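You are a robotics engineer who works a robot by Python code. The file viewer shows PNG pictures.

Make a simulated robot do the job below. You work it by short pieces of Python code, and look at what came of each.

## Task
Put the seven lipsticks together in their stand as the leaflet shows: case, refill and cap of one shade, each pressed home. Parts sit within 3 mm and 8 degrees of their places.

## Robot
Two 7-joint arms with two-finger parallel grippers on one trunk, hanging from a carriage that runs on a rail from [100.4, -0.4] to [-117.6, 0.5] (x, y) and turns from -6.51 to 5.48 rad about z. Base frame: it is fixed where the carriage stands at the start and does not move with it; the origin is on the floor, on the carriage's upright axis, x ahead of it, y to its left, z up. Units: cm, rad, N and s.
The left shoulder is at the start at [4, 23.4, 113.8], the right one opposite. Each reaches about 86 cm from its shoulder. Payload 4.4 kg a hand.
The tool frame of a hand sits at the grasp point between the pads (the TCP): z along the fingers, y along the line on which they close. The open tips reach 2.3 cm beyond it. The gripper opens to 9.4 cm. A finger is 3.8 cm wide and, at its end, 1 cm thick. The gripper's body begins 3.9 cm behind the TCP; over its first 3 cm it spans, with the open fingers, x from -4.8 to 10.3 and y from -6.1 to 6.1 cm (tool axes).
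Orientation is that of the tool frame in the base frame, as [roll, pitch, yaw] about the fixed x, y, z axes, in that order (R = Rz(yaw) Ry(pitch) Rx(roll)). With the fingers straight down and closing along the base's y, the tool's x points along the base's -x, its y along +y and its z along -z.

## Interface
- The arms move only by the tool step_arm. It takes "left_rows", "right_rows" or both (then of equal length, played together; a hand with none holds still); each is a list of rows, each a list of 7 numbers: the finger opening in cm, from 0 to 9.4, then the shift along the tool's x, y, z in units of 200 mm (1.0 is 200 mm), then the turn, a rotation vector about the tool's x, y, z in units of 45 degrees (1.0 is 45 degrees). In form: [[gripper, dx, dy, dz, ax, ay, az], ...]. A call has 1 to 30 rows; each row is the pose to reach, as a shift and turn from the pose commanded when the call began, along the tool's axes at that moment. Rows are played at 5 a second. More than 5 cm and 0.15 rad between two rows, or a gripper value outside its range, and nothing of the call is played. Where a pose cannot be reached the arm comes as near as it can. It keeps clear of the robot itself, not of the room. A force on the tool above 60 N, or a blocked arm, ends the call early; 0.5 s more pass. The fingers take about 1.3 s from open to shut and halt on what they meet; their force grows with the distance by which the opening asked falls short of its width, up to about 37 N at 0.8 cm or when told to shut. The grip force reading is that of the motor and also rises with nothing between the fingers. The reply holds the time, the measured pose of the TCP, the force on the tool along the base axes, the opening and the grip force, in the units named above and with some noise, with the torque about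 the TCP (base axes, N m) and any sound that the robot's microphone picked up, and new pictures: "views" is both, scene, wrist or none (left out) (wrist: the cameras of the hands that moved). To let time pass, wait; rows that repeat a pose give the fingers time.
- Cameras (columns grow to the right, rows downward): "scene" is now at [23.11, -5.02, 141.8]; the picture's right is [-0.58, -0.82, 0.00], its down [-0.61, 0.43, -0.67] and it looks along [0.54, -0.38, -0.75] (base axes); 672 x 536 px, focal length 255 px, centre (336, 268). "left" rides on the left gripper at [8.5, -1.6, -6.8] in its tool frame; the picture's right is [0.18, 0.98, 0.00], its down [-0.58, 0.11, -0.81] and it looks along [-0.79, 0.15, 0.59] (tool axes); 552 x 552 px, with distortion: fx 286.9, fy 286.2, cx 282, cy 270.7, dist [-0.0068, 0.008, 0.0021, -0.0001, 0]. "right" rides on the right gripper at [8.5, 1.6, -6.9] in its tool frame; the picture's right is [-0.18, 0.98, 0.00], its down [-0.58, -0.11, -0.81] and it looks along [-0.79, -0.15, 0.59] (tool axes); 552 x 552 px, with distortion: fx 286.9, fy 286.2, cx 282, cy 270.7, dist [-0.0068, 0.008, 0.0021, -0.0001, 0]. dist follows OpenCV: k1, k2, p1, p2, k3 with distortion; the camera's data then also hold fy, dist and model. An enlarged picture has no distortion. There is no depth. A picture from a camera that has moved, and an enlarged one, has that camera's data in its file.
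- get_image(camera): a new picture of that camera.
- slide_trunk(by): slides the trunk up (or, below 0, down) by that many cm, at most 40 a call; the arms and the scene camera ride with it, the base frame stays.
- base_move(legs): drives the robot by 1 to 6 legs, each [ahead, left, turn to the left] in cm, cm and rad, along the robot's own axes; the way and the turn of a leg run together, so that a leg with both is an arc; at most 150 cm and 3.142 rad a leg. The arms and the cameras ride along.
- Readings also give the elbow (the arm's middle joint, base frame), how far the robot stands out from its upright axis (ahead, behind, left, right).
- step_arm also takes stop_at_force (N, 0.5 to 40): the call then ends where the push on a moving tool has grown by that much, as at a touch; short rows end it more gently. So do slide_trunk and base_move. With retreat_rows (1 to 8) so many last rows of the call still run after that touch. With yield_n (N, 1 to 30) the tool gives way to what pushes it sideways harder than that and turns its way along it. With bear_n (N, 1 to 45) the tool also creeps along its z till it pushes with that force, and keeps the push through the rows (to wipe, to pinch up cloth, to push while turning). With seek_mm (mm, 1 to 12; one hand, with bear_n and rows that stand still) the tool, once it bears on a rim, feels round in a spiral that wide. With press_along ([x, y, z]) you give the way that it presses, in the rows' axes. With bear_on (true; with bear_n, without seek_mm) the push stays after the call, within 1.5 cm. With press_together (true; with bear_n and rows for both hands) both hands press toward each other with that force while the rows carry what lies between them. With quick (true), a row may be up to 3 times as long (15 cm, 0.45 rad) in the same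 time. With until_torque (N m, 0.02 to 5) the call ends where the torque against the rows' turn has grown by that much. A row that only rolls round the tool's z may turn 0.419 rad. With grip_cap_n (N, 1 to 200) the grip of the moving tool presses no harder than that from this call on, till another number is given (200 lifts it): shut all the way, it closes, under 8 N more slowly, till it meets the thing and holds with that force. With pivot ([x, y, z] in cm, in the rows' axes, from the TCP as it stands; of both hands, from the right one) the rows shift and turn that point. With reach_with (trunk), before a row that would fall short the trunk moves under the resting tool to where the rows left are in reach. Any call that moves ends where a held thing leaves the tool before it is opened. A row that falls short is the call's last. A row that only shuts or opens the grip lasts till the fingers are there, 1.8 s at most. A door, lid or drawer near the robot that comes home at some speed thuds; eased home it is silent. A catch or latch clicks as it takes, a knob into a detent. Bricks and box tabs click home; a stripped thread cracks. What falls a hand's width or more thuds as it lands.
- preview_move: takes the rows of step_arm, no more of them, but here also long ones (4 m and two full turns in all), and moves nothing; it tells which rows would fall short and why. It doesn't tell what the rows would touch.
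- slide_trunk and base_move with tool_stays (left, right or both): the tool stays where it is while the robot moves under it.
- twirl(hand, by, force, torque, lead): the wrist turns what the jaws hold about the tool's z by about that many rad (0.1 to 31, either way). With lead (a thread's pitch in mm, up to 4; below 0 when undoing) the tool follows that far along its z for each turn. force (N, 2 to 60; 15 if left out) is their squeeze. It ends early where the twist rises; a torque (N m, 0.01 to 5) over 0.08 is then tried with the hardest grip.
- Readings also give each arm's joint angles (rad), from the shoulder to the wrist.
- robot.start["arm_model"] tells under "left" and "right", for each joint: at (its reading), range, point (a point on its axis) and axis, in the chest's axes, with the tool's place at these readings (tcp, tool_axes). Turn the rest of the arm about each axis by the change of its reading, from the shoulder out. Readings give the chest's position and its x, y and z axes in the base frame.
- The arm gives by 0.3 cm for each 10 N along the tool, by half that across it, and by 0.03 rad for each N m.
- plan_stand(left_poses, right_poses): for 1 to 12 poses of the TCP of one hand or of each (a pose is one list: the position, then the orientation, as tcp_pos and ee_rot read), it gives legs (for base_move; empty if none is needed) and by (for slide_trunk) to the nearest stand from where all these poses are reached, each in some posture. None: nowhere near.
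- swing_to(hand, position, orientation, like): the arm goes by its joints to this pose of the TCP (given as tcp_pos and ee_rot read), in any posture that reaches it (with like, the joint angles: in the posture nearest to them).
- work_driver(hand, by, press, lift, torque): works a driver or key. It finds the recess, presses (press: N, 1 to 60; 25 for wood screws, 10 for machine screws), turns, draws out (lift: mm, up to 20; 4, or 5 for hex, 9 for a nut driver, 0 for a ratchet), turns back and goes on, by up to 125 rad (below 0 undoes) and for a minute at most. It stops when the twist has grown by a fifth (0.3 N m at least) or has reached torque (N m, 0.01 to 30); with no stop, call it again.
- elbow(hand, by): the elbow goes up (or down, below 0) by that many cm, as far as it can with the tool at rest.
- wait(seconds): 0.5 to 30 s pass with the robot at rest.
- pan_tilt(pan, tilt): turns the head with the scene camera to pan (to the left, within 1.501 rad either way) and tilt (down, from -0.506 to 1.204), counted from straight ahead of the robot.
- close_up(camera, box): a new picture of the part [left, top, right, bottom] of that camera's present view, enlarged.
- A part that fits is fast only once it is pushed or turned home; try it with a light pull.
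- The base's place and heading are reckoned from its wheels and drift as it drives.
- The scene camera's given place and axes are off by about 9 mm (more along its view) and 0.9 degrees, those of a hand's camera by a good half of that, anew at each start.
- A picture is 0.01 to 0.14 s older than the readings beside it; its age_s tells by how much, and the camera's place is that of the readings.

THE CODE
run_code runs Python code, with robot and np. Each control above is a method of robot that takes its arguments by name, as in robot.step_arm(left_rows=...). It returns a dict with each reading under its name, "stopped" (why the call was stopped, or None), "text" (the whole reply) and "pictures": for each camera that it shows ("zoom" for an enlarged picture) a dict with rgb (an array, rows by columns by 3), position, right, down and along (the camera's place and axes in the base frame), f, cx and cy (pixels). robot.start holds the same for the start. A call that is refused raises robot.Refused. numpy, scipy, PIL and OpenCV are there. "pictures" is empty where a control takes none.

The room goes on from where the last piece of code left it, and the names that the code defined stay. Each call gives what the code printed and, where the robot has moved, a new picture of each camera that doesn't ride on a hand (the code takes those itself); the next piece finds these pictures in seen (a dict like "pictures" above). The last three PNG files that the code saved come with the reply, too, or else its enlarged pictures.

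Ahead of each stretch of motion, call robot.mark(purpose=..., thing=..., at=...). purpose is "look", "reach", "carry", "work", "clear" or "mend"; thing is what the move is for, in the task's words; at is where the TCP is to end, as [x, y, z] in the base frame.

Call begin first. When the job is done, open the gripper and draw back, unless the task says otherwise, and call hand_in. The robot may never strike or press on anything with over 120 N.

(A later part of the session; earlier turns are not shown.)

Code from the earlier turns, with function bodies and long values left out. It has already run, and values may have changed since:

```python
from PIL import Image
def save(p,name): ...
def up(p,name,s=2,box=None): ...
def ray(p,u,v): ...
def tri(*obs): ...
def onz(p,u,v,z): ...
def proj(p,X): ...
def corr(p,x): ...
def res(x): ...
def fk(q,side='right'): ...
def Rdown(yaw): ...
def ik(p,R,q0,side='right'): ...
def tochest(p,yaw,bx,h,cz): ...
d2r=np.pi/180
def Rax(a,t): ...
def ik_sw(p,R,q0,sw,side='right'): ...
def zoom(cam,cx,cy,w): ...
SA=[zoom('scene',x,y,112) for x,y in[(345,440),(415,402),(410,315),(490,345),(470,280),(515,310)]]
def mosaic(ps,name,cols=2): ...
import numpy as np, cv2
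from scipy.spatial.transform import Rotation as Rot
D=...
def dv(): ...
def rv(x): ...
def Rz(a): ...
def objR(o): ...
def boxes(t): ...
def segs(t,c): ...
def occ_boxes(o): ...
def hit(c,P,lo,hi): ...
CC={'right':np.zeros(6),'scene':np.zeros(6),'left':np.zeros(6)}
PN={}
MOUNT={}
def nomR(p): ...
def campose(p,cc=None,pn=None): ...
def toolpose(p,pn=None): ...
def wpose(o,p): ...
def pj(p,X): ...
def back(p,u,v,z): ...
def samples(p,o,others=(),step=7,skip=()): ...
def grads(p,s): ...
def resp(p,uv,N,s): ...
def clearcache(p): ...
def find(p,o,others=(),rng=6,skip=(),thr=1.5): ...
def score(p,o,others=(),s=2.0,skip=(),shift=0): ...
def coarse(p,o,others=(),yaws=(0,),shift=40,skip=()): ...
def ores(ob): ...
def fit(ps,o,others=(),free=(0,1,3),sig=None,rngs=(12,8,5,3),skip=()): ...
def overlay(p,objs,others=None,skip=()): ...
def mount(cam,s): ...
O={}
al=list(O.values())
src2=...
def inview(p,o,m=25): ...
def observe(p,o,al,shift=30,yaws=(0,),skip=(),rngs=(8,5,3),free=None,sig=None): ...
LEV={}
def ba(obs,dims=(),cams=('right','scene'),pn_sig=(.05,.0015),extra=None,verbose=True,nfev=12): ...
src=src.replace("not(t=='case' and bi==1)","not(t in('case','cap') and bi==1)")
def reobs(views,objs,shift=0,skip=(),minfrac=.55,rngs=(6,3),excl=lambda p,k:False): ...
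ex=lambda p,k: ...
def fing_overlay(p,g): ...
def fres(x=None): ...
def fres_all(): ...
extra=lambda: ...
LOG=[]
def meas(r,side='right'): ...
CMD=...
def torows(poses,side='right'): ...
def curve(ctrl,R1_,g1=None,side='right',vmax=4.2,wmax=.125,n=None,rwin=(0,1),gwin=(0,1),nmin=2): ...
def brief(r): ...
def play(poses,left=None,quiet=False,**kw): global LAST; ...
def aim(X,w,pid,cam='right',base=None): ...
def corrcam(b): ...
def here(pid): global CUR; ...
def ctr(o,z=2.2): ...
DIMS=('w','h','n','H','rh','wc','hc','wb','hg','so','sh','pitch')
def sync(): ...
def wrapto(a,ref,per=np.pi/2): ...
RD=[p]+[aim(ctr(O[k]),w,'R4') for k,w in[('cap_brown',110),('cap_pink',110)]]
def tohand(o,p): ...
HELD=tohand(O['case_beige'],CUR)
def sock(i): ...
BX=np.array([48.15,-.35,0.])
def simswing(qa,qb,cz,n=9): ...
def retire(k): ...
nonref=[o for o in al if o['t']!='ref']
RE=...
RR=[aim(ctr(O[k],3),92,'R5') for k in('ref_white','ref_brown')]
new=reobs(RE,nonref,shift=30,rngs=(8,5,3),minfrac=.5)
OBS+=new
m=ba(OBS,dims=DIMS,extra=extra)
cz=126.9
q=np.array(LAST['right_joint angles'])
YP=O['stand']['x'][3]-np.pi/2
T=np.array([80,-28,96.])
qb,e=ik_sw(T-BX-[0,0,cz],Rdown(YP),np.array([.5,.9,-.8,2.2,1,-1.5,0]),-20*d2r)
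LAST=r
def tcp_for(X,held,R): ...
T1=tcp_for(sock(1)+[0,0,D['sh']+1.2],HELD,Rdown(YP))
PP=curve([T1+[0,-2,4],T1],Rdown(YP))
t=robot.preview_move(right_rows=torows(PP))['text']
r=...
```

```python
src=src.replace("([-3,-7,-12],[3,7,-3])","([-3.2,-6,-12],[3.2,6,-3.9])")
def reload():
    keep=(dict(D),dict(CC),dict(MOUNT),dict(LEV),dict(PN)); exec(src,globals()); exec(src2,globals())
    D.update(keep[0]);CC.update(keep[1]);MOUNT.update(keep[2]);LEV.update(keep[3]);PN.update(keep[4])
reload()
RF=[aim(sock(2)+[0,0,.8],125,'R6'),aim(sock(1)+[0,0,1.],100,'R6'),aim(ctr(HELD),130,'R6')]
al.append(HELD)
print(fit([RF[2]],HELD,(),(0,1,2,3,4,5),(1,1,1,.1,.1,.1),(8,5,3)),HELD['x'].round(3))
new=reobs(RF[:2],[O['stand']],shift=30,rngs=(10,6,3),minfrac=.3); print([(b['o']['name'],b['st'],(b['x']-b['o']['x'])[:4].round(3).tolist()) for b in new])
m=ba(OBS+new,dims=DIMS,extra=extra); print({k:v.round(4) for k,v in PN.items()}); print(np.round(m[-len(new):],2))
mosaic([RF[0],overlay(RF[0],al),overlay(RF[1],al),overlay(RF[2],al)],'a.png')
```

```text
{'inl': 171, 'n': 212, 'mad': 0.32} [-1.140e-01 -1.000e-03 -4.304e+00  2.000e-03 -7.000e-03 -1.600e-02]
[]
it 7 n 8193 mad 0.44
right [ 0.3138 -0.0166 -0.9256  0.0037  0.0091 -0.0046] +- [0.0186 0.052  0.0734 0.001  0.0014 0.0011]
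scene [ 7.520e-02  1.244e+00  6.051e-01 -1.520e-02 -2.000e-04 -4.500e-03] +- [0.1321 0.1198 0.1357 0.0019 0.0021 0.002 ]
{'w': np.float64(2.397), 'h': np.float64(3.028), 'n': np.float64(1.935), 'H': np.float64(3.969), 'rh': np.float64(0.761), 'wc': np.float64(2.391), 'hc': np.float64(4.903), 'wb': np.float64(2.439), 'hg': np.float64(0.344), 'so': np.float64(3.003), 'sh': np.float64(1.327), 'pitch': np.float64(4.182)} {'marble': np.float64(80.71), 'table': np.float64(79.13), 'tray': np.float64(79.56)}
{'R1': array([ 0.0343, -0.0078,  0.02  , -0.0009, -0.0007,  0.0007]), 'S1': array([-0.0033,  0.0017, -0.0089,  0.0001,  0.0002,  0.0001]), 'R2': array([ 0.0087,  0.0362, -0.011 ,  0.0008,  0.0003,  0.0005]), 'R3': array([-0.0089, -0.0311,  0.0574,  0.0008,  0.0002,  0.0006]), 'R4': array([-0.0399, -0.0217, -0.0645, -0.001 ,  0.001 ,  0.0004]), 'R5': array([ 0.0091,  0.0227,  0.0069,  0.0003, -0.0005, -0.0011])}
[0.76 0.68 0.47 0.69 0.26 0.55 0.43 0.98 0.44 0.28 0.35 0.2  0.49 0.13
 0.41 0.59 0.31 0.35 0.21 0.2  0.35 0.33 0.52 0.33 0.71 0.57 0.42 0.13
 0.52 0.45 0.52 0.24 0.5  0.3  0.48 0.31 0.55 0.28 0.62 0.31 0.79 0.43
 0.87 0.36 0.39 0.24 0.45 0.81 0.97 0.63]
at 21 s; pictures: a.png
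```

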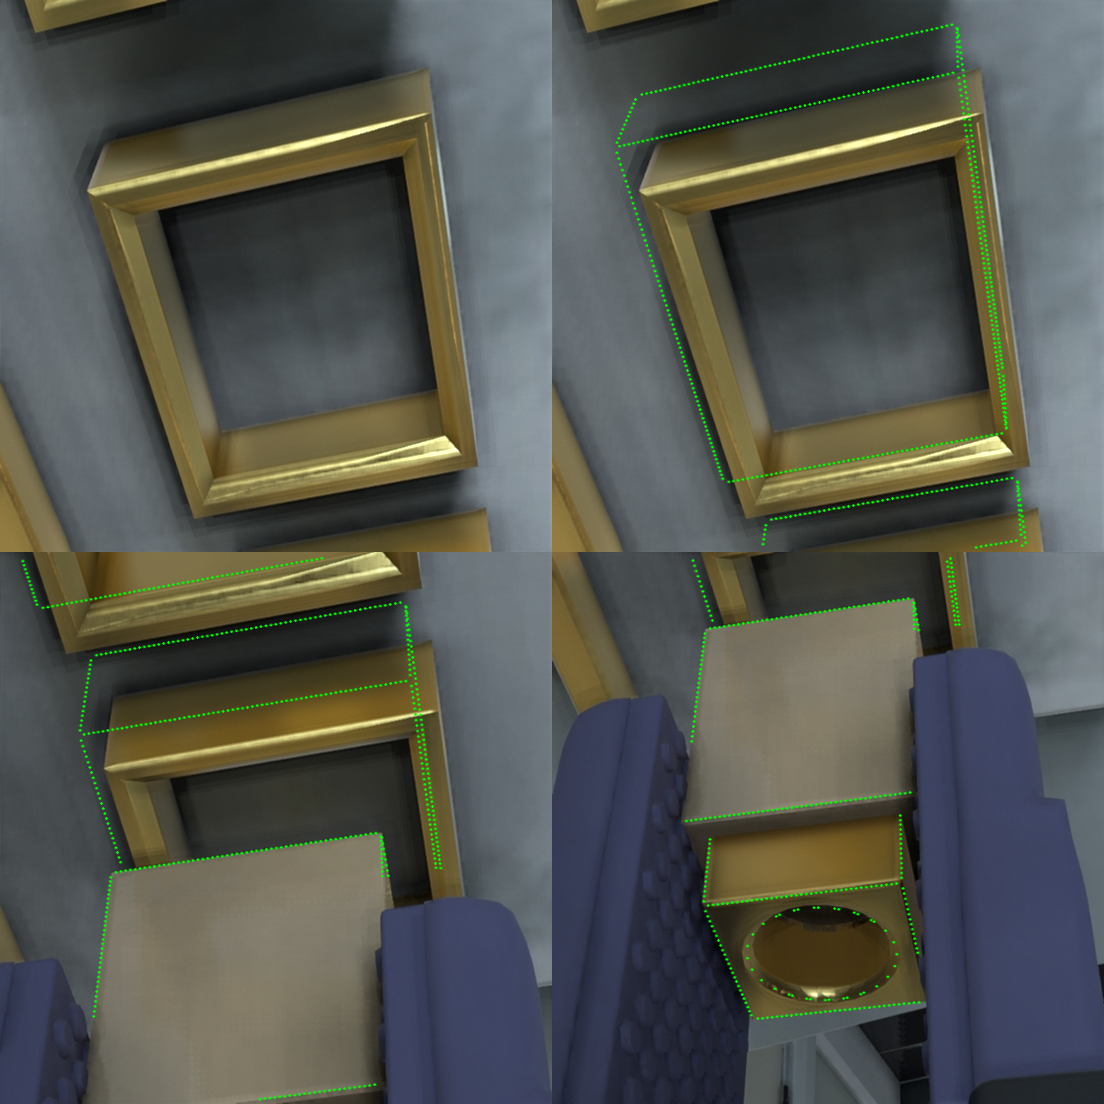

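```python
for z in(81.9,82.0,82.1):
    P=np.array([back(RF[0],u,v,z) for u,v in[(88,190),(431,112),(478,465),(196,517)]]); print(z,P.mean(0).round(2),np.linalg.norm(P-np.roll(P,1,0),axis=1).round(3))
D['sh']=1.2; LEV['marble']=80.75; O['stand']['x'][2]=80.75
new=reobs(RF[:2],[O['stand']],shift=70,rngs=(12,8,5,3),minfrac=.3); print([(b['o']['name'],b['st'],(b['x']-b['o']['x'])[:4].round(3).tolist()) for b in new])
OBS=[b for b in OBS if b['o'] is not O['stand']]
old=reobs(SA[:2]+RE[5:],[O['stand']],shift=10,rngs=(6,4,3),minfrac=.3); print([(b['o']['name'],b['st'],(b['x']-b['o']['x'])[:4].round(3).tolist()) for b in old])
extra=lambda:[(LEV['marble']-LEV['table']-1.6)/.15]+fres_all()
OBS+=old+new
m=ba(OBS,dims=DIMS,extra=extra); print({k:v.round(4) for k,v in PN.items()}); print(np.round(m[-6:],2)); print(O['stand']['x'])
mosaic([overlay(RF[0],al),overlay(RF[1],al)],'a.png')
```

```text
81.9 [75.99 -9.99 81.9 ] [3.106 3.103 3.105 3.092]
82.0 [ 75.97 -10.03  82.  ] [3.082 3.079 3.082 3.069]
82.1 [ 75.94 -10.06  82.1 ] [3.058 3.055 3.058 3.045]
[]
Traceback (most recent call last):
  File "code35", line 7, in <module>
    old=reobs(SA[:2]+RE[5:],[O['stand']],shift=10,rngs=(6,4,3),minfrac=.3); print([(b['o']['name'],b['st'],(b['x']-b['o']['x'])[:4].round(3).tolist()) for b in old])
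  File "code17", line 14, in reobs
    ob=observe(p,o,al,shift,skip=skip,rngs=rngs)
KeyError: 'scene'
at 21 s; pictures: none, as the robot has not moved
```

```python
al.remove(HELD) if False else al.__setitem__(slice(None),[a for a in al if not a.get('hand')])
src=src.replace("for q in [o]+[q for q in others if q is not o]:","for q in [o]+[q for q in list(others)+p.get('held',[]) if q is not o and q.get('name')!=o.get('name')]:")
reload()
for p in RF+RE: p['held']=[dict(HELD,x=HELD['x'].copy())]
D['so']=3.06
for p in RF[:2]:
    ob=observe(p,O['stand'],al,70,rngs=(12,8,5,3)); print(ob['st'],(ob['x']-O['stand']['x']).round(3))
q_=dict(t='sock',name='s',x=np.r_[75.96,-10.04,80.85,O['stand']['x'][3],0,0])
print(fit([RF[0]],q_,(),(0,1,2,3),None,(8,5,3)),q_['x'])
mosaic([overlay(RF[0],[q_])],'a.png',1)
```

```text
{'inl': 262, 'n': 378, 'mad': 0.52} [0.   0.07 0.   0.01 0.   0.  ]
{'inl': 162, 'n': 247, 'mad': 0.71} [ 0.212  0.315 -0.501  0.012  0.     0.   ]
{'inl': 302, 'n': 307, 'mad': 0.23} [ 75.94956357 -10.07604775  80.93750504  -0.22295779   0.
   0.        ]
at 21 s; pictures: a.png
```

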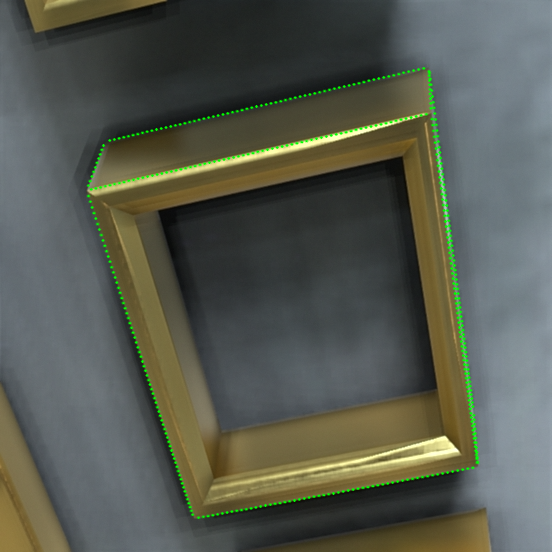

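```python
LEV['marble']=80.93; st=O['stand']; st['x'][2]=80.93; st['x'][3]=-0.223; st['x'][:2]+=q_['x'][:2]-sock(2)[:2]
extra=lambda:[(LEV['marble']-LEV['table']-1.8)/.2]+fres_all()
for it in range(2):
    OBS=[b for b in OBS if b['o'] is not st]
    new=reobs(SA[:2]+RE[5:]+RF[:2],[st],shift=20 if it==0 else 0,rngs=(6,4,3),minfrac=.3); print([(b['st'],(b['x']-b['o']['x'])[:4].round(3).tolist()) for b in new])
    OBS+=new; m=ba(OBS,dims=DIMS,extra=extra,verbose=it==1)
print({k:v.round(4).tolist() for k,v in PN.items()}); print(np.round(m[-6:],2)); print(st['x'])
print(fit([RF[2]],HELD,(),(0,1,2,3,4,5),(1,1,1,.1,.1,.1),(5,3)),HELD['x'].round(3))
H2=dict(HELD,x=HELD['x'].copy()); print(fit([RD[0]],H2,(),(0,1,2,3,4,5),(1,1,1,.1,.1,.1),(8,5,3)),H2['x'].round(3))
t,R=wpose(HELD,CUR); print('held bottom',t.round(3),'socket',sock(1).round(3),'tcp',toolpose(CUR)[0].round(3))
mosaic([overlay(RF[1],al),overlay(RF[2],[HELD])],'a.png')
```

```text
[({'inl': 274, 'n': 386, 'mad': 0.87}, [-0.045, -0.357, -0.373, -0.001]), ({'inl': 323, 'n': 370, 'mad': 0.44}, [-0.077, -0.276, -0.018, 0.003]), ({'inl': 294, 'n': 407, 'mad': 0.49}, [-0.011, -0.32, -0.091, 0.003]), ({'inl': 290, 'n': 356, 'mad': 0.46}, [-0.017, -0.416, -0.026, 0.003])]
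[({'inl': 289, 'n': 385, 'mad': 0.78}, [0.013, -0.051, -0.255, -0.0]), ({'inl': 324, 'n': 369, 'mad': 0.5}, [-0.007, 0.016, 0.041, -0.0]), ({'inl': 323, 'n': 407, 'mad': 0.62}, [-0.004, 0.041, -0.029, 0.001]), ({'inl': 295, 'n': 353, 'mad': 0.48}, [-0.011, -0.089, 0.059, 0.001])]
it 5 n 8739 mad 0.42
right [ 0.3109 -0.0132 -0.935   0.0039  0.0094 -0.0046] +- [0.0186 0.052  0.0733 0.001  0.0014 0.0011]
scene [-1.1400e-02  1.1734e+00  6.4640e-01 -1.6200e-02  1.1000e-03 -4.3000e-03] +- [0.131  0.1149 0.1354 0.0018 0.002  0.002 ]
{'w': np.float64(2.396), 'h': np.float64(3.029), 'n': np.float64(1.934), 'H': np.float64(3.97), 'rh': np.float64(0.762), 'wc': np.float64(2.391), 'hc': np.float64(4.898), 'wb': np.float64(2.442), 'hg': np.float64(0.342), 'so': np.float64(3.066), 'sh': np.float64(1.131), 'pitch': np.float64(4.187)} {'marble': np.float64(80.886), 'table': np.float64(79.138), 'tray': np.float64(79.566)}
{'R1': [0.0382, -0.0067, 0.0285, -0.0009, -0.0007, 0.0002], 'S1': [-0.0025, 0.0019, -0.0088, 0.0001, 0.0002, 0.0], 'R2': [0.0073, 0.0393, -0.0153, 0.0008, 0.0003, 0.0004], 'R3': [-0.0105, -0.0274, 0.0544, 0.0008, 0.0002, 0.0005], 'R4': [-0.0415, -0.0198, -0.0642, -0.0009, 0.001, 0.0005], 'R5': [0.009, 0.0127, 0.0054, 0.0003, -0.0004, -0.0005]}
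[0.77 0.96 0.54 0.61 0.41 0.36]
[ 74.05440464 -18.52468812  80.88636502  -0.22000127   0.
   0.        ]
{'inl': 171, 'n': 213, 'mad': 0.33} [-1.080e-01 -2.000e-03 -4.298e+00  2.000e-03 -7.000e-03 -1.600e-02]
{'inl': 189, 'n': 200, 'mad': 0.26} [-1.020e-01 -8.000e-03 -4.226e+00 -1.000e-03 -4.000e-03  6.000e-03]
held bottom [77.117 -6.096 83.283] socket [76.796 -6.267 80.886] tcp [77.091 -6.201 87.581]
at 21 s; pictures: a.png
```

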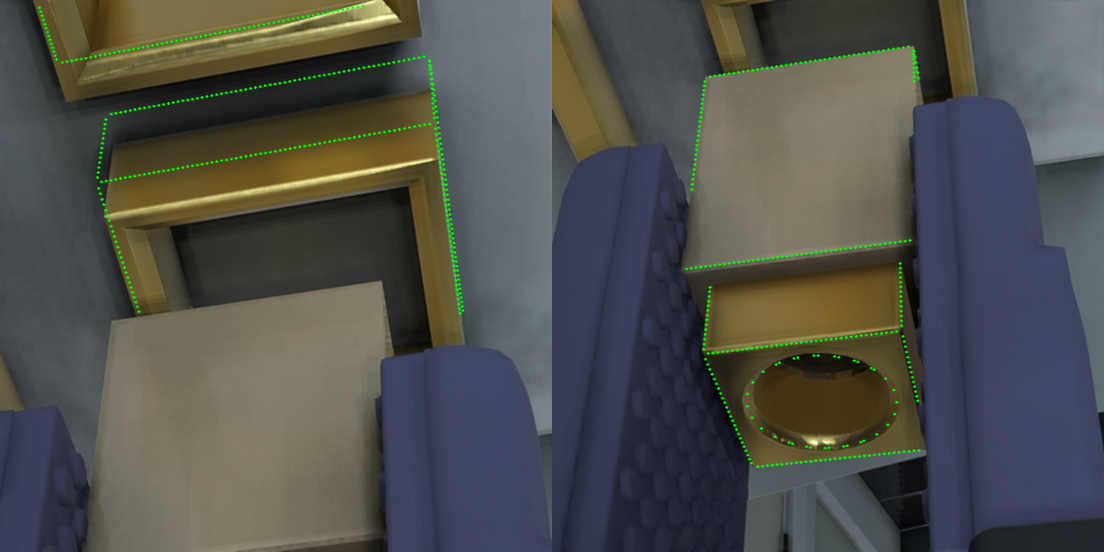

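```python
src2=src2.replace("    t,R=wpose(o,p); X=t+R[:,2]*2; c,Rc=campose(p)","    if o['t']=='stand': return True\n    t,R=wpose(o,p); X=t+R[:,2]*2; c,Rc=campose(p)")
src=src.replace("    W=(S@d)@R.T+t; U=pj(p,W); idx=[];fr=[]","    W=(S@d)@R.T+t; fz=(((W-c)@campose(p)[1][:,2])>2).all(1); S,tag,W=S[fz],tag[fz],W[fz]; U=pj(p,W); idx=[];fr=[]")
reload()
for it in range(3):
    OBS=[b for b in OBS if b['o'] is not st]
    new=reobs(SA[:2]+RE[5:]+RF[:2],[st],shift=50 if it==0 else 0,rngs=(8,4,3),minfrac=.3); print([(b['st'],(b['x']-b['o']['x'])[:4].round(3).tolist()) for b in new[-3:]])
    OBS+=new; m=ba(OBS,dims=DIMS,extra=extra,verbose=it==2)
print({k:v.round(4).tolist() for k,v in PN.items()}); print(np.round(m[-6:],2)); print(st['x'])
HELD['x'][:]=[-.1,0,-4.25,0,0,0]
print(fit([RF[2]],HELD,(),(0,1,2),(1,1,.03),(5,3)),HELD['x'].round(3))
t,R=wpose(HELD,CUR); print('held bottom',t.round(3),'socket',sock(1).round(3),'tcp',toolpose(CUR)[0].round(3))
mosaic([overlay(RF[1],al),overlay(RF[0],al)],'a.png')
```

```text
[({'inl': 294, 'n': 351, 'mad': 0.38}, [-0.008, -0.072, 0.048, 0.0]), ({'inl': 241, 'n': 368, 'mad': 0.26}, [-0.004, 0.019, 0.102, -0.002]), ({'inl': 149, 'n': 252, 'mad': 0.22}, [0.002, 0.024, 0.085, -0.002])]
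[({'inl': 287, 'n': 351, 'mad': 0.34}, [-0.01, -0.059, 0.04, 0.001]), ({'inl': 269, 'n': 375, 'mad': 0.17}, [-0.013, -0.037, 0.001, -0.001]), ({'inl': 151, 'n': 253, 'mad': 0.18}, [-0.009, 0.002, 0.001, -0.001])]
[({'inl': 294, 'n': 351, 'mad': 0.41}, [-0.011, -0.093, 0.059, 0.001]), ({'inl': 269, 'n': 375, 'mad': 0.17}, [-0.006, -0.004, -0.014, -0.001]), ({'inl': 150, 'n': 252, 'mad': 0.21}, [-0.015, -0.005, -0.003, -0.001])]
it 5 n 9197 mad 0.4
right [ 0.3074 -0.015  -0.9361  0.0037  0.0097 -0.0046] +- [0.0147 0.0518 0.0685 0.001  0.001  0.0009]
scene [ 1.9700e-02  1.1491e+00  6.5310e-01 -1.6300e-02  9.0000e-04 -4.1000e-03] +- [0.1065 0.1077 0.1009 0.0018 0.0019 0.0018]
{'w': np.float64(2.395), 'h': np.float64(3.027), 'n': np.float64(1.934), 'H': np.float64(3.967), 'rh': np.float64(0.762), 'wc': np.float64(2.39), 'hc': np.float64(4.897), 'wb': np.float64(2.44), 'hg': np.float64(0.342), 'so': np.float64(3.066), 'sh': np.float64(1.135), 'pitch': np.float64(4.187)} {'marble': np.float64(80.924), 'table': np.float64(79.161), 'tray': np.float64(79.587)}
{'R1': [0.0385, -0.0119, 0.0317, -0.001, -0.0006, -0.0001], 'S1': [-0.0025, 0.0016, -0.0087, 0.0001, 0.0002, 0.0], 'R2': [0.0046, 0.0422, -0.0051, 0.0009, 0.0002, 0.0003], 'R3': [-0.013, -0.024, 0.0662, 0.0009, 0.0002, 0.0004], 'R4': [-0.04, -0.014, -0.0562, -0.0008, 0.0009, 0.0005], 'R5': [0.0088, 0.0034, 0.0216, 0.0005, -0.0004, -0.0008], 'R6': [0.0036, 0.0028, -0.0495, -0.0004, 0.0, 0.0008]}
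[0.54 0.62 0.36 0.35 0.18 0.3 ]
[ 74.05620599 -18.54184857  80.92380448  -0.22030664   0.
   0.        ]
{'inl': 171, 'n': 231, 'mad': 0.81} [-9.100e-02  2.000e-03 -4.246e+00  0.000e+00  0.000e+00  0.000e+00]
held bottom [77.114 -6.113 83.282] socket [76.801 -6.285 80.924] tcp [77.089 -6.198 87.528]
at 21 s; pictures: a.png
```

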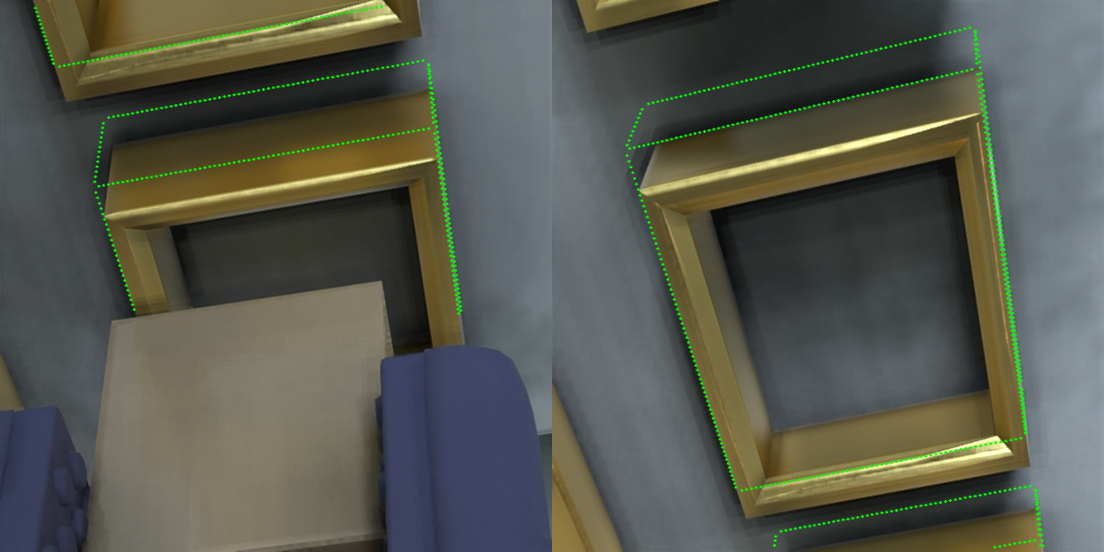

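```python
src2+=r'''
def coarse(p,o,others=(),yaws=(0,),shift=40,skip=(),axes=(0,1),top=3):
    x0=o['x'].copy(); cands=[]
    for dy in yaws:
        o['x']=x0.copy(); o['x'][3]+=dy
        S,uv,T,tag,P=samples(p,o,others,step=9,skip=skip); N=np.stack([-T[:,1],T[:,0]],1)
        if len(uv)<5: continue
        F=(toolpose(p)[1]@np.diag([1,-1,-1.])) if o.get('hand') else np.eye(3)
        J=[(pj(p,P+F[:,a]*.01)-uv)/.01 for a in axes]; sc=[np.linalg.norm(j,axis=1).mean() for j in J]
        g=np.arange(-shift,shift+.1,2.); A,B=np.meshgrid(g/sc[0],g/sc[1])
        U=uv[None]+A.reshape(-1,1,1)*J[0][None]+B.reshape(-1,1,1)*J[1][None]
        v=np.sqrt(np.linalg.norm(resp(p,U,N[None],2.0),axis=-1)).mean(1).reshape(A.shape).astype(np.float32)
        pk=np.argwhere(v==cv2.dilate(v,np.ones((5,5),np.uint8)))
        for i,j in pk:
            x=o['x'].copy(); x[axes[0]]+=A[i,j]; x[axes[1]]+=B[i,j]; cands.append((float(v[i,j]),x))
    cands.sort(key=lambda c:-c[0]); best=None
    for v,x in cands[:top]:
        o['x']=x.copy()
        try: s_=fit([p],o,others,list(axes)+([] if o['t'] in('ref','hold') or o.get('hand') else [3]),None,(6,3),skip)
        except ValueError: continue
        q=s_['inl']/max(1,s_['n'])*v
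        if best is None or q>best[0]: best=(q,o['x'].copy())
    o['x']=x0 if best is None else best[1]
    return best
'''
reload()
OBS=[b for b in OBS if not(b['o'] is st and b['p']['pid']=='R6')]
for it in range(3):
    OBS=[b for b in OBS if b['o'] is not st]
    new=reobs(SA[:2]+RE[5:]+RF[:2],[st],shift=60 if it==0 else 0,rngs=(6,4,3),minfrac=.3); print([(b['st'],(b['x']-b['o']['x'])[:4].round(3).tolist()) for b in new[-4:]])
    OBS+=new; m=ba(OBS,dims=DIMS,extra=extra,verbose=it==2)
print({k:v.round(4).tolist() for k,v in PN.items()}); print(np.round(m[-6:],2)); print(st['x'])
HELD['x'][:]=[-.1,0,-4.25,0,0,0]
print(fit([RF[2]],HELD,(),(0,1,2),(1,1,.03),(5,3)),HELD['x'].round(3))
t,R=wpose(HELD,CUR); print('held bottom',t.round(3),'socket',sock(1).round(3),'tcp',toolpose(CUR)[0].round(3))
mosaic([overlay(RF[1],al),overlay(RF[0],al)],'a.png')
```

```text
[({'inl': 325, 'n': 404, 'mad': 0.37}, [-0.003, 0.018, -0.016, 0.001]), ({'inl': 290, 'n': 351, 'mad': 0.36}, [-0.01, -0.072, 0.047, 0.001]), ({'inl': 330, 'n': 365, 'mad': 0.34}, [0.052, 0.288, 0.02, -0.001]), ({'inl': 206, 'n': 253, 'mad': 0.5}, [0.069, 0.304, -0.014, -0.0])]
[({'inl': 323, 'n': 406, 'mad': 0.48}, [-0.003, 0.045, -0.038, 0.001]), ({'inl': 284, 'n': 349, 'mad': 0.33}, [-0.012, -0.077, 0.049, 0.001]), ({'inl': 334, 'n': 365, 'mad': 0.28}, [-0.008, 0.0, -0.002, -0.001]), ({'inl': 211, 'n': 254, 'mad': 0.15}, [0.001, 0.015, -0.022, -0.001])]
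[({'inl': 323, 'n': 406, 'mad': 0.52}, [-0.004, 0.045, -0.039, 0.001]), ({'inl': 286, 'n': 350, 'mad': 0.34}, [-0.012, -0.082, 0.052, 0.001]), ({'inl': 333, 'n': 365, 'mad': 0.26}, [-0.008, 0.001, -0.004, -0.001]), ({'inl': 209, 'n': 253, 'mad': 0.2}, [0.001, 0.013, -0.017, -0.0])]
it 5 n 9282 mad 0.41
right [ 0.3227 -0.0069 -0.9929  0.0038  0.0085 -0.0038] +- [0.0148 0.0518 0.0687 0.001  0.001  0.0009]
scene [-0.1495  1.1146  0.4828 -0.0163  0.0019 -0.003 ] +- [0.1067 0.1072 0.1008 0.0018 0.0019 0.0018]
{'w': np.float64(2.401), 'h': np.float64(3.034), 'n': np.float64(1.938), 'H': np.float64(3.977), 'rh': np.float64(0.764), 'wc': np.float64(2.396), 'hc': np.float64(4.909), 'wb': np.float64(2.446), 'hg': np.float64(0.343), 'so': np.float64(3.076), 'sh': np.float64(1.166), 'pitch': np.float64(4.202)} {'marble': np.float64(80.903), 'table': np.float64(79.142), 'tray': np.float64(79.571)}
{'R1': [0.0416, 0.032, 0.0709, -0.0006, -0.001, 0.0], 'S1': [-0.0023, 0.0029, -0.0077, 0.0001, 0.0002, 0.0], 'R2': [0.0098, 0.0329, -0.0171, 0.0007, 0.0002, 0.0001], 'R3': [-0.0071, -0.0326, 0.0474, 0.0008, 0.0002, 0.0003], 'R4': [-0.0377, -0.0285, -0.0714, -0.0011, 0.001, 0.0003], 'R5': [0.0051, 0.0551, 0.0364, 0.0014, -0.0003, -0.0007], 'R6': [-0.0094, -0.0618, -0.0584, -0.0013, 0.0003, 0.0009]}
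[0.45 0.53 0.47 0.37 0.31 0.36]
[ 74.06905768 -18.37859429  80.90250851  -0.22162773   0.
   0.        ]
{'inl': 137, 'n': 230, 'mad': 1.06} [-0.051 -0.013 -4.206  0.     0.     0.   ]
held bottom [77.073 -6.222 83.306] socket [76.84  -6.08  80.903] tcp [77.073 -6.268 87.511]
at 21 s; pictures: a.png
```

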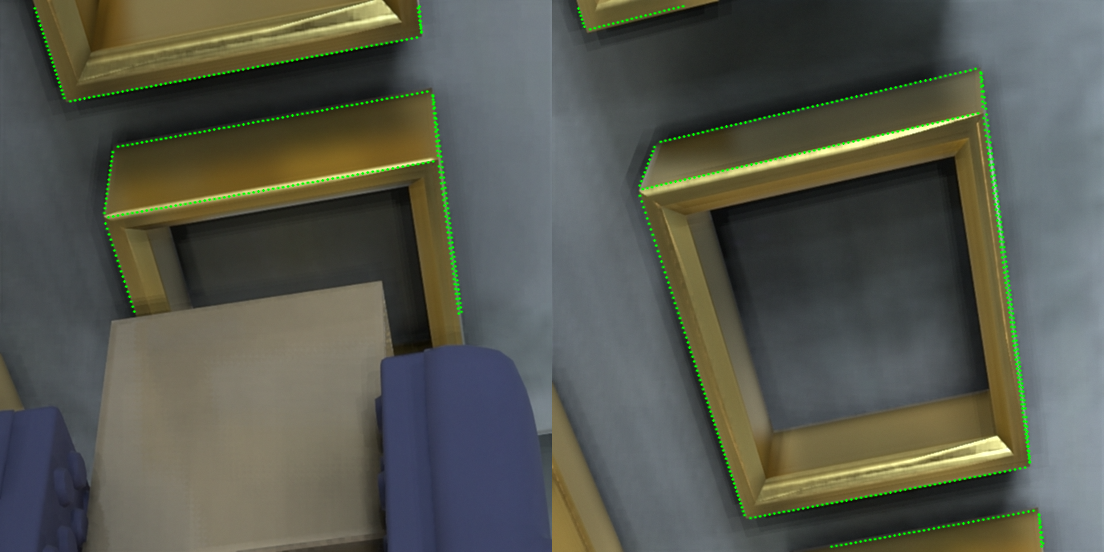

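```python
src=src.replace("tag.append(f'top{bi}')","tag.append(f'top{bi}'+('i' if top and fv[k] else ''))").replace("tag.append(f'ver{bi}')","tag.append(f'ver{bi}'+('i' if fv[k] and fv[k-1] else ''))")
reload()
INNER=('top0i','top1i','ver0i','ver1i','hole')
for p in(RD[0],RF[2]):
    for fr,sg in[((0,1,2),(1,1,.03)),((0,1,2,5),(1,1,.03,.1)),((0,1,2,3,4,5),(1,1,1,.1,.1,.1))]:
        H2=dict(HELD,x=np.array([-.1,0,-4.25,0,0,0])); print(p['pid'],fit([p],H2,(),fr,sg,(8,5,3),INNER),H2['x'].round(3))
    ob=find(p,dict(HELD,x=np.array([-.06,0,-4.21,0,0,0])),(),6); print({t:(round(float(np.median(ob['off'][ob['tag']==t])*13/p['f']),3),int((ob['tag']==t).sum())) for t in set(ob['tag'])})
```

```text
R4 {'inl': 100, 'n': 104, 'mad': 0.36} [-9.400e-02  3.000e-03 -4.234e+00  0.000e+00  0.000e+00  0.000e+00]
R4 {'inl': 100, 'n': 103, 'mad': 0.31} [-0.084 -0.007 -4.208  0.     0.     0.009]
R4 {'inl': 91, 'n': 94, 'mad': 0.1} [-9.500e-02 -9.000e-03 -4.241e+00  0.000e+00 -6.000e-03 -3.000e-03]
{np.str_('ver0'): (-0.015, 23), np.str_('top0i'): (0.011, 29), np.str_('ver1'): (-0.001, 8), np.str_('ver0i'): (-0.042, 5), np.str_('hole'): (-0.002, 24), np.str_('top0'): (-0.007, 7), np.str_('ver1i'): (-0.001, 8), np.str_('bot0'): (-0.013, 30), np.str_('top1'): (0.001, 36), np.str_('top1i'): (0.005, 32)}
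R6 {'inl': 118, 'n': 122, 'mad': 0.41} [-7.400e-02 -3.000e-03 -4.248e+00  0.000e+00  0.000e+00  0.000e+00]
R6 {'inl': 118, 'n': 121, 'mad': 0.37} [-0.062 -0.015 -4.215  0.     0.     0.011]
R6 {'inl': 117, 'n': 120, 'mad': 0.15} [-7.800e-02 -1.600e-02 -4.258e+00 -0.000e+00 -7.000e-03 -3.000e-03]
{np.str_('ver0'): (-0.014, 27), np.str_('top0i'): (-0.02, 33), np.str_('ver1'): (0.002, 10), np.str_('ver0i'): (-0.038, 5), np.str_('hole'): (0.014, 24), np.str_('top0'): (-0.013, 9), np.str_('ver1i'): (0.006, 10), np.str_('bot0'): (0.011, 34), np.str_('top1'): (-0.019, 42), np.str_('top1i'): (-0.003, 37)}
at 21 s; pictures: none, as the robot has not moved
```

```python
HELD['x'][:]=[-.075,-.005,-4.25,0,0,0]
tp,tR=toolpose(CUR); CMD['right'][0]=tp.copy(); print(Rot.from_matrix(tR@CMD['right'][1].T).as_rotvec().round(4))
YP=st['x'][3]-np.pi/2; RP=Rdown(YP)
# keep the commanded attitude, but allow for the measured one at the part's foot
foot=wpose(HELD,CUR)[0]; G=tp+(sock(1)-foot); print(G)
zs=[2.0,1.6,1.3,1.05,.8,.55,.3,.1,-.05,-.05]
PP=[(G+[0,0,z],RP,0.) for z in zs]
robot.mark(purpose='carry',thing='beige case',at=G.round(2).tolist())
r=play(PP,stop_at_force=5)
here('R7'); p=aim(sock(1)+[0,0,1.8],150,'R7'); mosaic([p,overlay(p,[st,HELD])],'a.png')
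```

```text
[-0.0015 -0.0004  0.0012]
[76.82633976 -6.14778785 85.15260712]
t 23.5 stop None tcp [76.66, -6.21, 85.21] [3.14, 0.003, -1.79] F [0.9, 1.1, 3.4] T [0.05, -0.02, 0.02] w 2.36 22.1 elb [71.67, -38.49, 98.44] chest z 126.77
   > right joints allow a turn about the tool's z of: [3.491, -4.014]
   cmd [76.83 -6.15 85.1 ] err [-0.17 -0.06  0.11] [0.0033 0.0009 0.0024] q [0.588, 0.489, -1.375, 2.135, 0.681, -1.73, 0.127]
R7 tcp by camera [76.85 -6.18 85.18] read [76.66 -6.21 85.21] rot diff [ 0.0009  0.0005 -0.0011] vs cmd [0.0042 0.0014 0.0014]
at 24 s; pictures: scene, a.png
```

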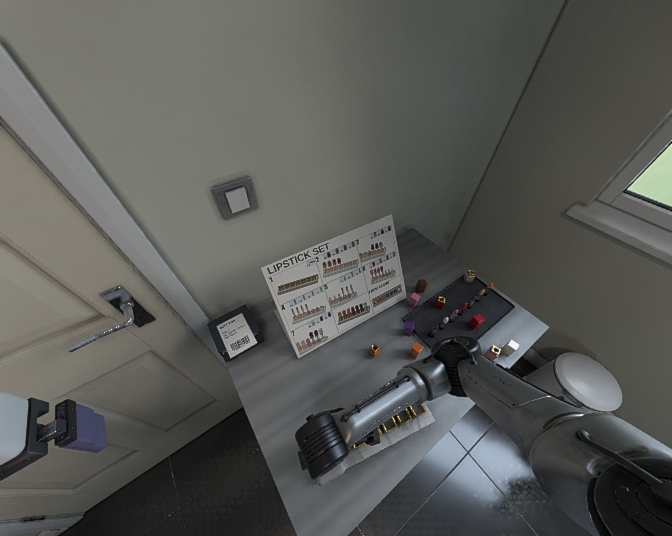

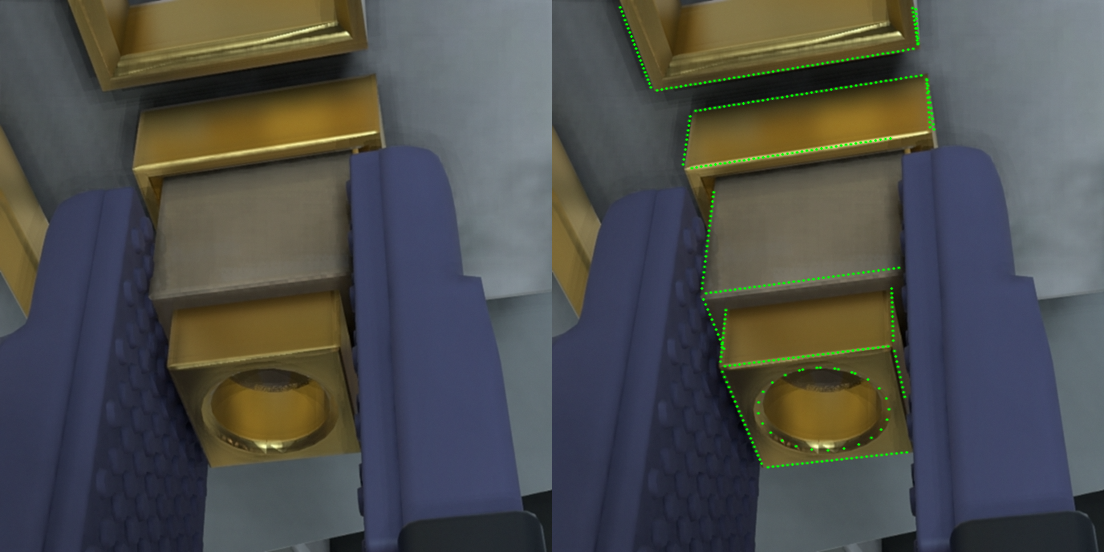

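```python
robot.mark(purpose='work',thing='beige case',at=(G-[0,0,.1]).round(2).tolist())
r=play([(G+[0,0,z],RP,0.) for z in(-.25,-.45,-.45,-.45)])
r=play([(G+[0,0,z],RP,0.) for z in(-.2,0.05,.16,.16,.16)])
here('R8'); p=aim(sock(1)+[0,0,1.8],150,'R8'); save(p,'a.png')
```

```text
t 24.4 stop None tcp [76.66, -6.21, 85.2] [-3.141, 0.003, -1.79] F [-0.9, 0.4, 14.5] T [-0.02, -0.04, -0.02] w 2.36 21.7 elb [71.67, -38.49, 98.44] chest z 126.78
   > left_mean force: [-0.18, 0.04, -0.19]
   > right_mean force: [-0.42, 0.93, 13.51]
   > right joints allow a turn about the tool's z of: [3.491, -4.014]
   cmd [76.83 -6.15 84.7 ] err [-0.17 -0.06  0.5 ] [ 0.0028 -0.0012  0.0024] q [0.588, 0.487, -1.375, 2.135, 0.679, -1.73, 0.127]
t 25.5 stop None tcp [76.61, -6.32, 85.27] [3.14, 0.003, -1.79] F [0.6, 2.0, -0.8] T [0.11, 0.02, 0.01] w 2.36 21.7 elb [71.67, -38.49, 98.44] chest z 126.76
   > left_mean force: [0.12, -0.12, -0.43]
   > right_mean force: [0.62, 2.48, -0.96]
   > right joints allow a turn about the tool's z of: [3.316, -4.014]
   cmd [76.83 -6.15 85.31] err [-0.22 -0.17 -0.04] [0.0033 0.0009 0.0024] q [0.588, 0.487, -1.374, 2.138, 0.682, -1.731, 0.127]
R8 tcp by camera [76.7  -6.27 85.37] read [76.61 -6.32 85.27] rot diff [ 0.0019 -0.0005 -0.0016] vs cmd [0.0052 0.0004 0.0008]
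at 26 s; pictures: scene, a.png
```

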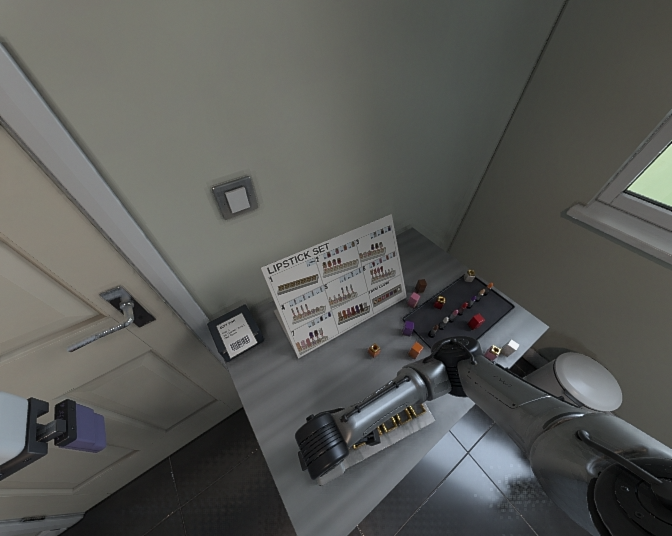

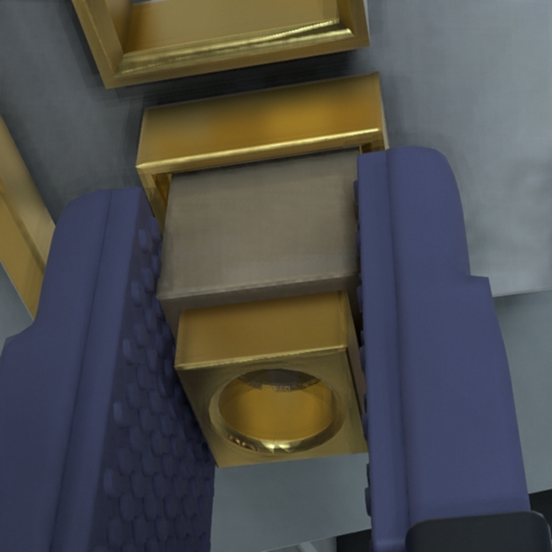

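```python
def fkz(r): return fk(np.array(r['right_joint angles']))[0]
r=play([(G+[0,0,z],RP,0.) for z in(.3,.3,.3,.3)])
print([ (fkz(x)-fkz(LOG[-4])).round(3).tolist() for x in LOG[-4:]])
here('R9'); p=zoom('right',272,210,150); save(p,'a.png')
# depth of the socket floor from the far inner wall
for uv in[(222,432),(437,390)]:
    print([(z,(objR(st).T@(back(RF[0],*uv,z)-sock(2))).round(2).tolist()) for z in(80.9,80.7)])
for uv in[(160,211),(402,157),(207,485),(447,436)]:
    print([(z,(objR(st).T@(back(RF[0],*uv,z)-sock(2))).round(2).tolist()) for z in(81.9,81.7)])
```

```text
t 26.4 stop None tcp [76.66, -6.2, 85.38] [3.14, 0.004, -1.79] F [0.5, 3.5, -1.3] T [0.09, 0.0, 0.03] w 2.36 22.0 elb [71.84, -38.56, 98.62] chest z 126.76
   > left_mean force: [0.02, 0.15, 0.32]
   > right_mean force: [0.57, 3.01, -0.93]
   > right joints allow a turn about the tool's z of: [3.316, -4.014]
   cmd [76.83 -6.15 85.45] err [-0.17 -0.05 -0.07] [0.0043 0.0007 0.0024] q [0.59, 0.489, -1.372, 2.142, 0.684, -1.735, 0.129]
[[0.0, 0.0, 0.0], [0.013, 0.094, 0.029], [-0.057, 0.124, 0.126], [0.001, 0.023, 0.288]]
R9 tcp by camera [76.72 -6.17 85.52] read [76.66 -6.2  85.38] rot diff [ 0.0023 -0.0008 -0.001 ] vs cmd [ 0.0066 -0.0001  0.0015]
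[(80.9, [1.23, 1.24, -0.0]), (80.7, [1.27, 1.33, -0.2])]
[(80.9, [-1.18, 1.24, -0.0]), (80.7, [-1.17, 1.33, -0.2])]
[(81.9, [0.98, -1.21, 1.0]), (81.7, [1.03, -1.15, 0.8])]
[(81.9, [-1.24, -1.21, 1.0]), (81.7, [-1.23, -1.15, 0.8])]
[(81.9, [1.32, 1.3, 1.0]), (81.7, [1.37, 1.39, 0.8])]
[(81.9, [-1.26, 1.25, 1.0]), (81.7, [-1.25, 1.35, 0.8])]
at 26 s; pictures: scene, a.png
```

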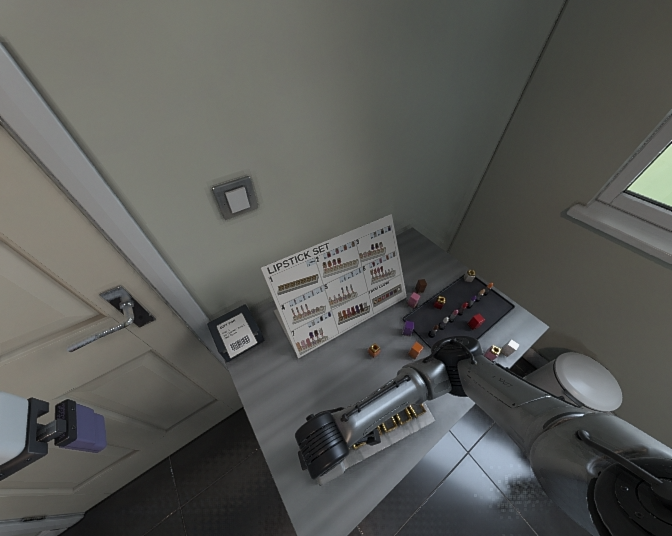

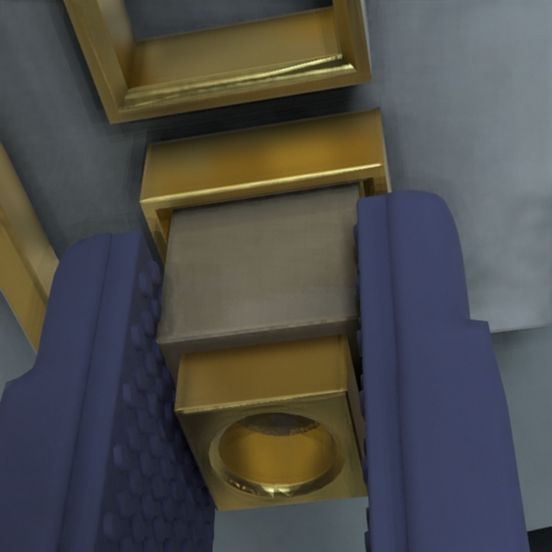

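```python
print([k for k in LOG[-3] if not k.startswith(('left','right'))])
robot.mark(purpose='mend',thing='beige case',at=(G-[0,0,.1]).round(2).tolist())
G=G+[0.02,0.06,0]
r=play([(G+[0,0,z],RP,0.) for z in(.9,1.5,1.5,1.0,.55,.2,-.1,-.45,-.75,-.9,-.9,-.9)])
print(r['text'])
Image.new('RGB',(8,8)).save('a.png')
```

```text
['stopped', 'text', 'time_s', 'trunk travel left (down, up)', 'robot x, y, heading', 'stands out', 'chest position', 'chest axes', 'head pan, tilt', 'pictures']
t 28.9 stop None tcp [76.63, -6.23, 84.97] [3.14, 0.001, -1.789] F [-2.8, -1.3, 25.5] T [-0.07, 0.08, 0.03] w 2.36 21.5 elb [71.5, -38.6, 98.66] chest z 126.78
   > left_mean force: [0.21, -0.07, -0.37]
   > right_mean force: [-3.62, -0.91, 25.38]
   > right joints allow a turn about the tool's z of: [4.014, -4.014]
   cmd [76.85 -6.09 84.25] err [-0.22 -0.14  0.72] [0.0013 0.0013 0.0034] q [0.586, 0.483, -1.375, 2.133, 0.679, -1.731, 0.126]
time_s: 28.9
left_tcp_pos: [90.13, 19.54, 121.38]
left_ee_rot: [-3.141, 0.0, 3.139]
left_force: [-0.8, 0.3, -0.8]
left_mean force: [0.21, -0.07, -0.37]
left_wrist_torque: [0.02, 0.03, 0.01]
left_width: 9.39
left_finger_force: 0.0
left_joint angles: [1.691, 0.855, -1.381, 2.131, 1.791, -1.765, 1.306]
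left_elbow: [78.87, 49.25, 130.79]
right_tcp_pos: [76.63, -6.23, 84.97]
right_ee_rot: [3.14, 0.001, -1.789]
right_force: [-2.8, -1.3, 25.5]
right_mean force: [-3.62, -0.91, 25.38]
right_wrist_torque: [-0.07, 0.08, 0.03]
right_width: 2.36
right_finger_force: 21.5
right_joint angles: [0.586, 0.483, -1.375, 2.133, 0.679, -1.731, 0.126]
right_elbow: [71.5, -38.6, 98.66]
right joints allow a turn about the tool's z of: [4.014, -4.014]
trunk travel left (down, up): [-40.6, 36.4]
robot x, y, heading: [47.75, -0.46, -0.001]
stands out: [46.7, 9.4, 56.8, 45.0]
chest position: [48.16, -0.19, 126.78]
chest axes: [[1.0, -0.0024, 0.0003], [0.0024, 1.0, -0.0004], [-0.0003, 0.0004, 1.0]]
head pan, tilt: [-0.614, 0.841]
at 29 s; pictures: scene, a.png
```

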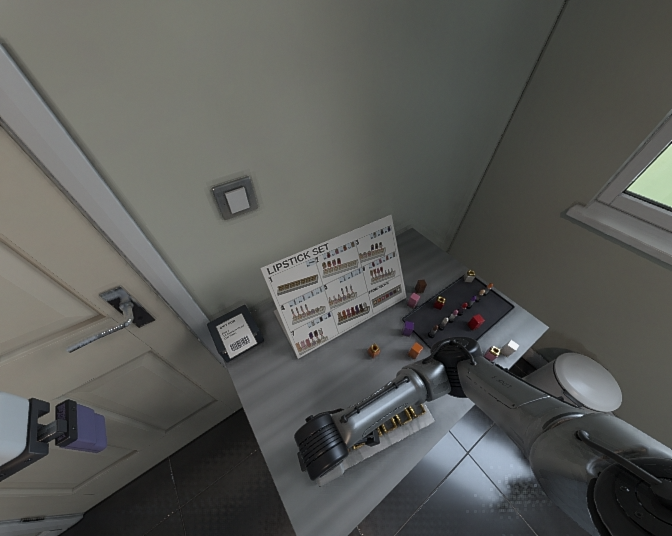

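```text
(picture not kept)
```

```python
def seatview(pid,i,held,w=150,show=True,skip=INNER):
    here(pid); p=aim(sock(i)+[0,0,1.8],w,pid); p2=aim(sock(i+1 if i<7 else i)+[0,0,.8],140,pid)
    H2=dict(held,x=held['x'].copy()); coarse(p,H2,[st],(0,),16,skip); s_=fit([p],H2,[st],(0,1,2,5),(1,1,.3,.02),(5,3),skip)
    p['held']=p2['held']=[H2]; S2=dict(st,x=st['x'].copy()); S2['t']='stand'
    s2=fit([p,p2],S2,al,(0,1,2),(1,1,1),(10,6,3))
    rel=objR(st).T@(wpose(H2,p)[0]-(sock(i)+S2['x'][:3]-st['x'][:3]))
    print('held',H2['x'].round(3),s_,'stand shift',(S2['x']-st['x'])[:3].round(3),s2,'foot in socket frame',rel.round(3))
    if show: mosaic([p,overlay(p,[S2,H2])],'a.png')
    return p,H2,S2
_=seatview('R10',1,HELD)
print((fkz(LOG[-1])-fkz(LOG[-5])).round(3))
```

```text
R10 tcp by camera [76.73 -6.22 85.25] read [76.63 -6.23 84.97] rot diff [ 0.002  -0.0014  0.0005] vs cmd [ 0.0034 -0.0001  0.0039]
held [-8.500e-02  2.000e-03 -4.248e+00  0.000e+00  0.000e+00  0.000e+00] {'inl': 64, 'n': 66, 'mad': 0.25} stand shift [-0.076 -0.056  0.105] {'inl': 504, 'n': 548, 'mad': 0.41} foot in socket frame [-0.012  0.009 -0.008]
[-0.076  0.245 -0.013]
at 29 s; pictures: a.png
```

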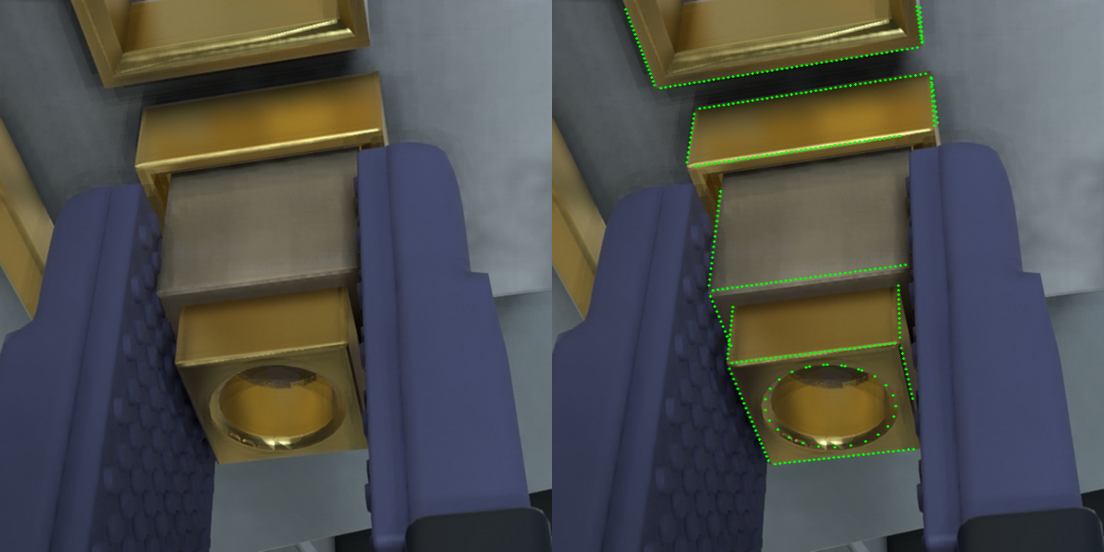

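```python
robot.mark(purpose='work',thing='beige case',at=(G+[0,0,.1]).round(2).tolist())
r=play([(G+[0,0,z],RP,0.) for z in(-.4,0.05,.25,.25,.25,.25)])
_=seatview('R11',1,HELD)
```

```text
t 30.2 stop None tcp [76.69, -6.19, 85.4] [-3.141, 0.003, -1.79] F [1.0, 1.7, -1.3] T [0.06, -0.04, 0.0] w 2.36 21.4 elb [71.62, -38.56, 98.42] chest z 126.76
   > left_mean force: [0.11, 0.17, 0.2]
   > right_mean force: [0.87, 1.4, -1.17]
   > right joints allow a turn about the tool's z of: [3.316, -4.014]
   cmd [76.85 -6.09 85.4 ] err [-0.16 -0.1  -0.  ] [ 0.0028 -0.0012  0.0024] q [0.588, 0.487, -1.372, 2.14, 0.681, -1.737, 0.129]
R11 tcp by camera [76.69 -6.21 85.35] read [76.69 -6.19 85.4 ] rot diff [0.001  0.0003 0.0002] vs cmd [ 0.0038 -0.0009  0.0026]
held [-9.500e-02  8.000e-03 -4.252e+00  0.000e+00  0.000e+00  1.000e-03] {'inl': 65, 'n': 67, 'mad': 0.18} stand shift [-0.009  0.027 -0.114] {'inl': 375, 'n': 549, 'mad': 0.58} foot in socket frame [-0.096 -0.075  0.314]
at 30 s; pictures: scene, a.png
```

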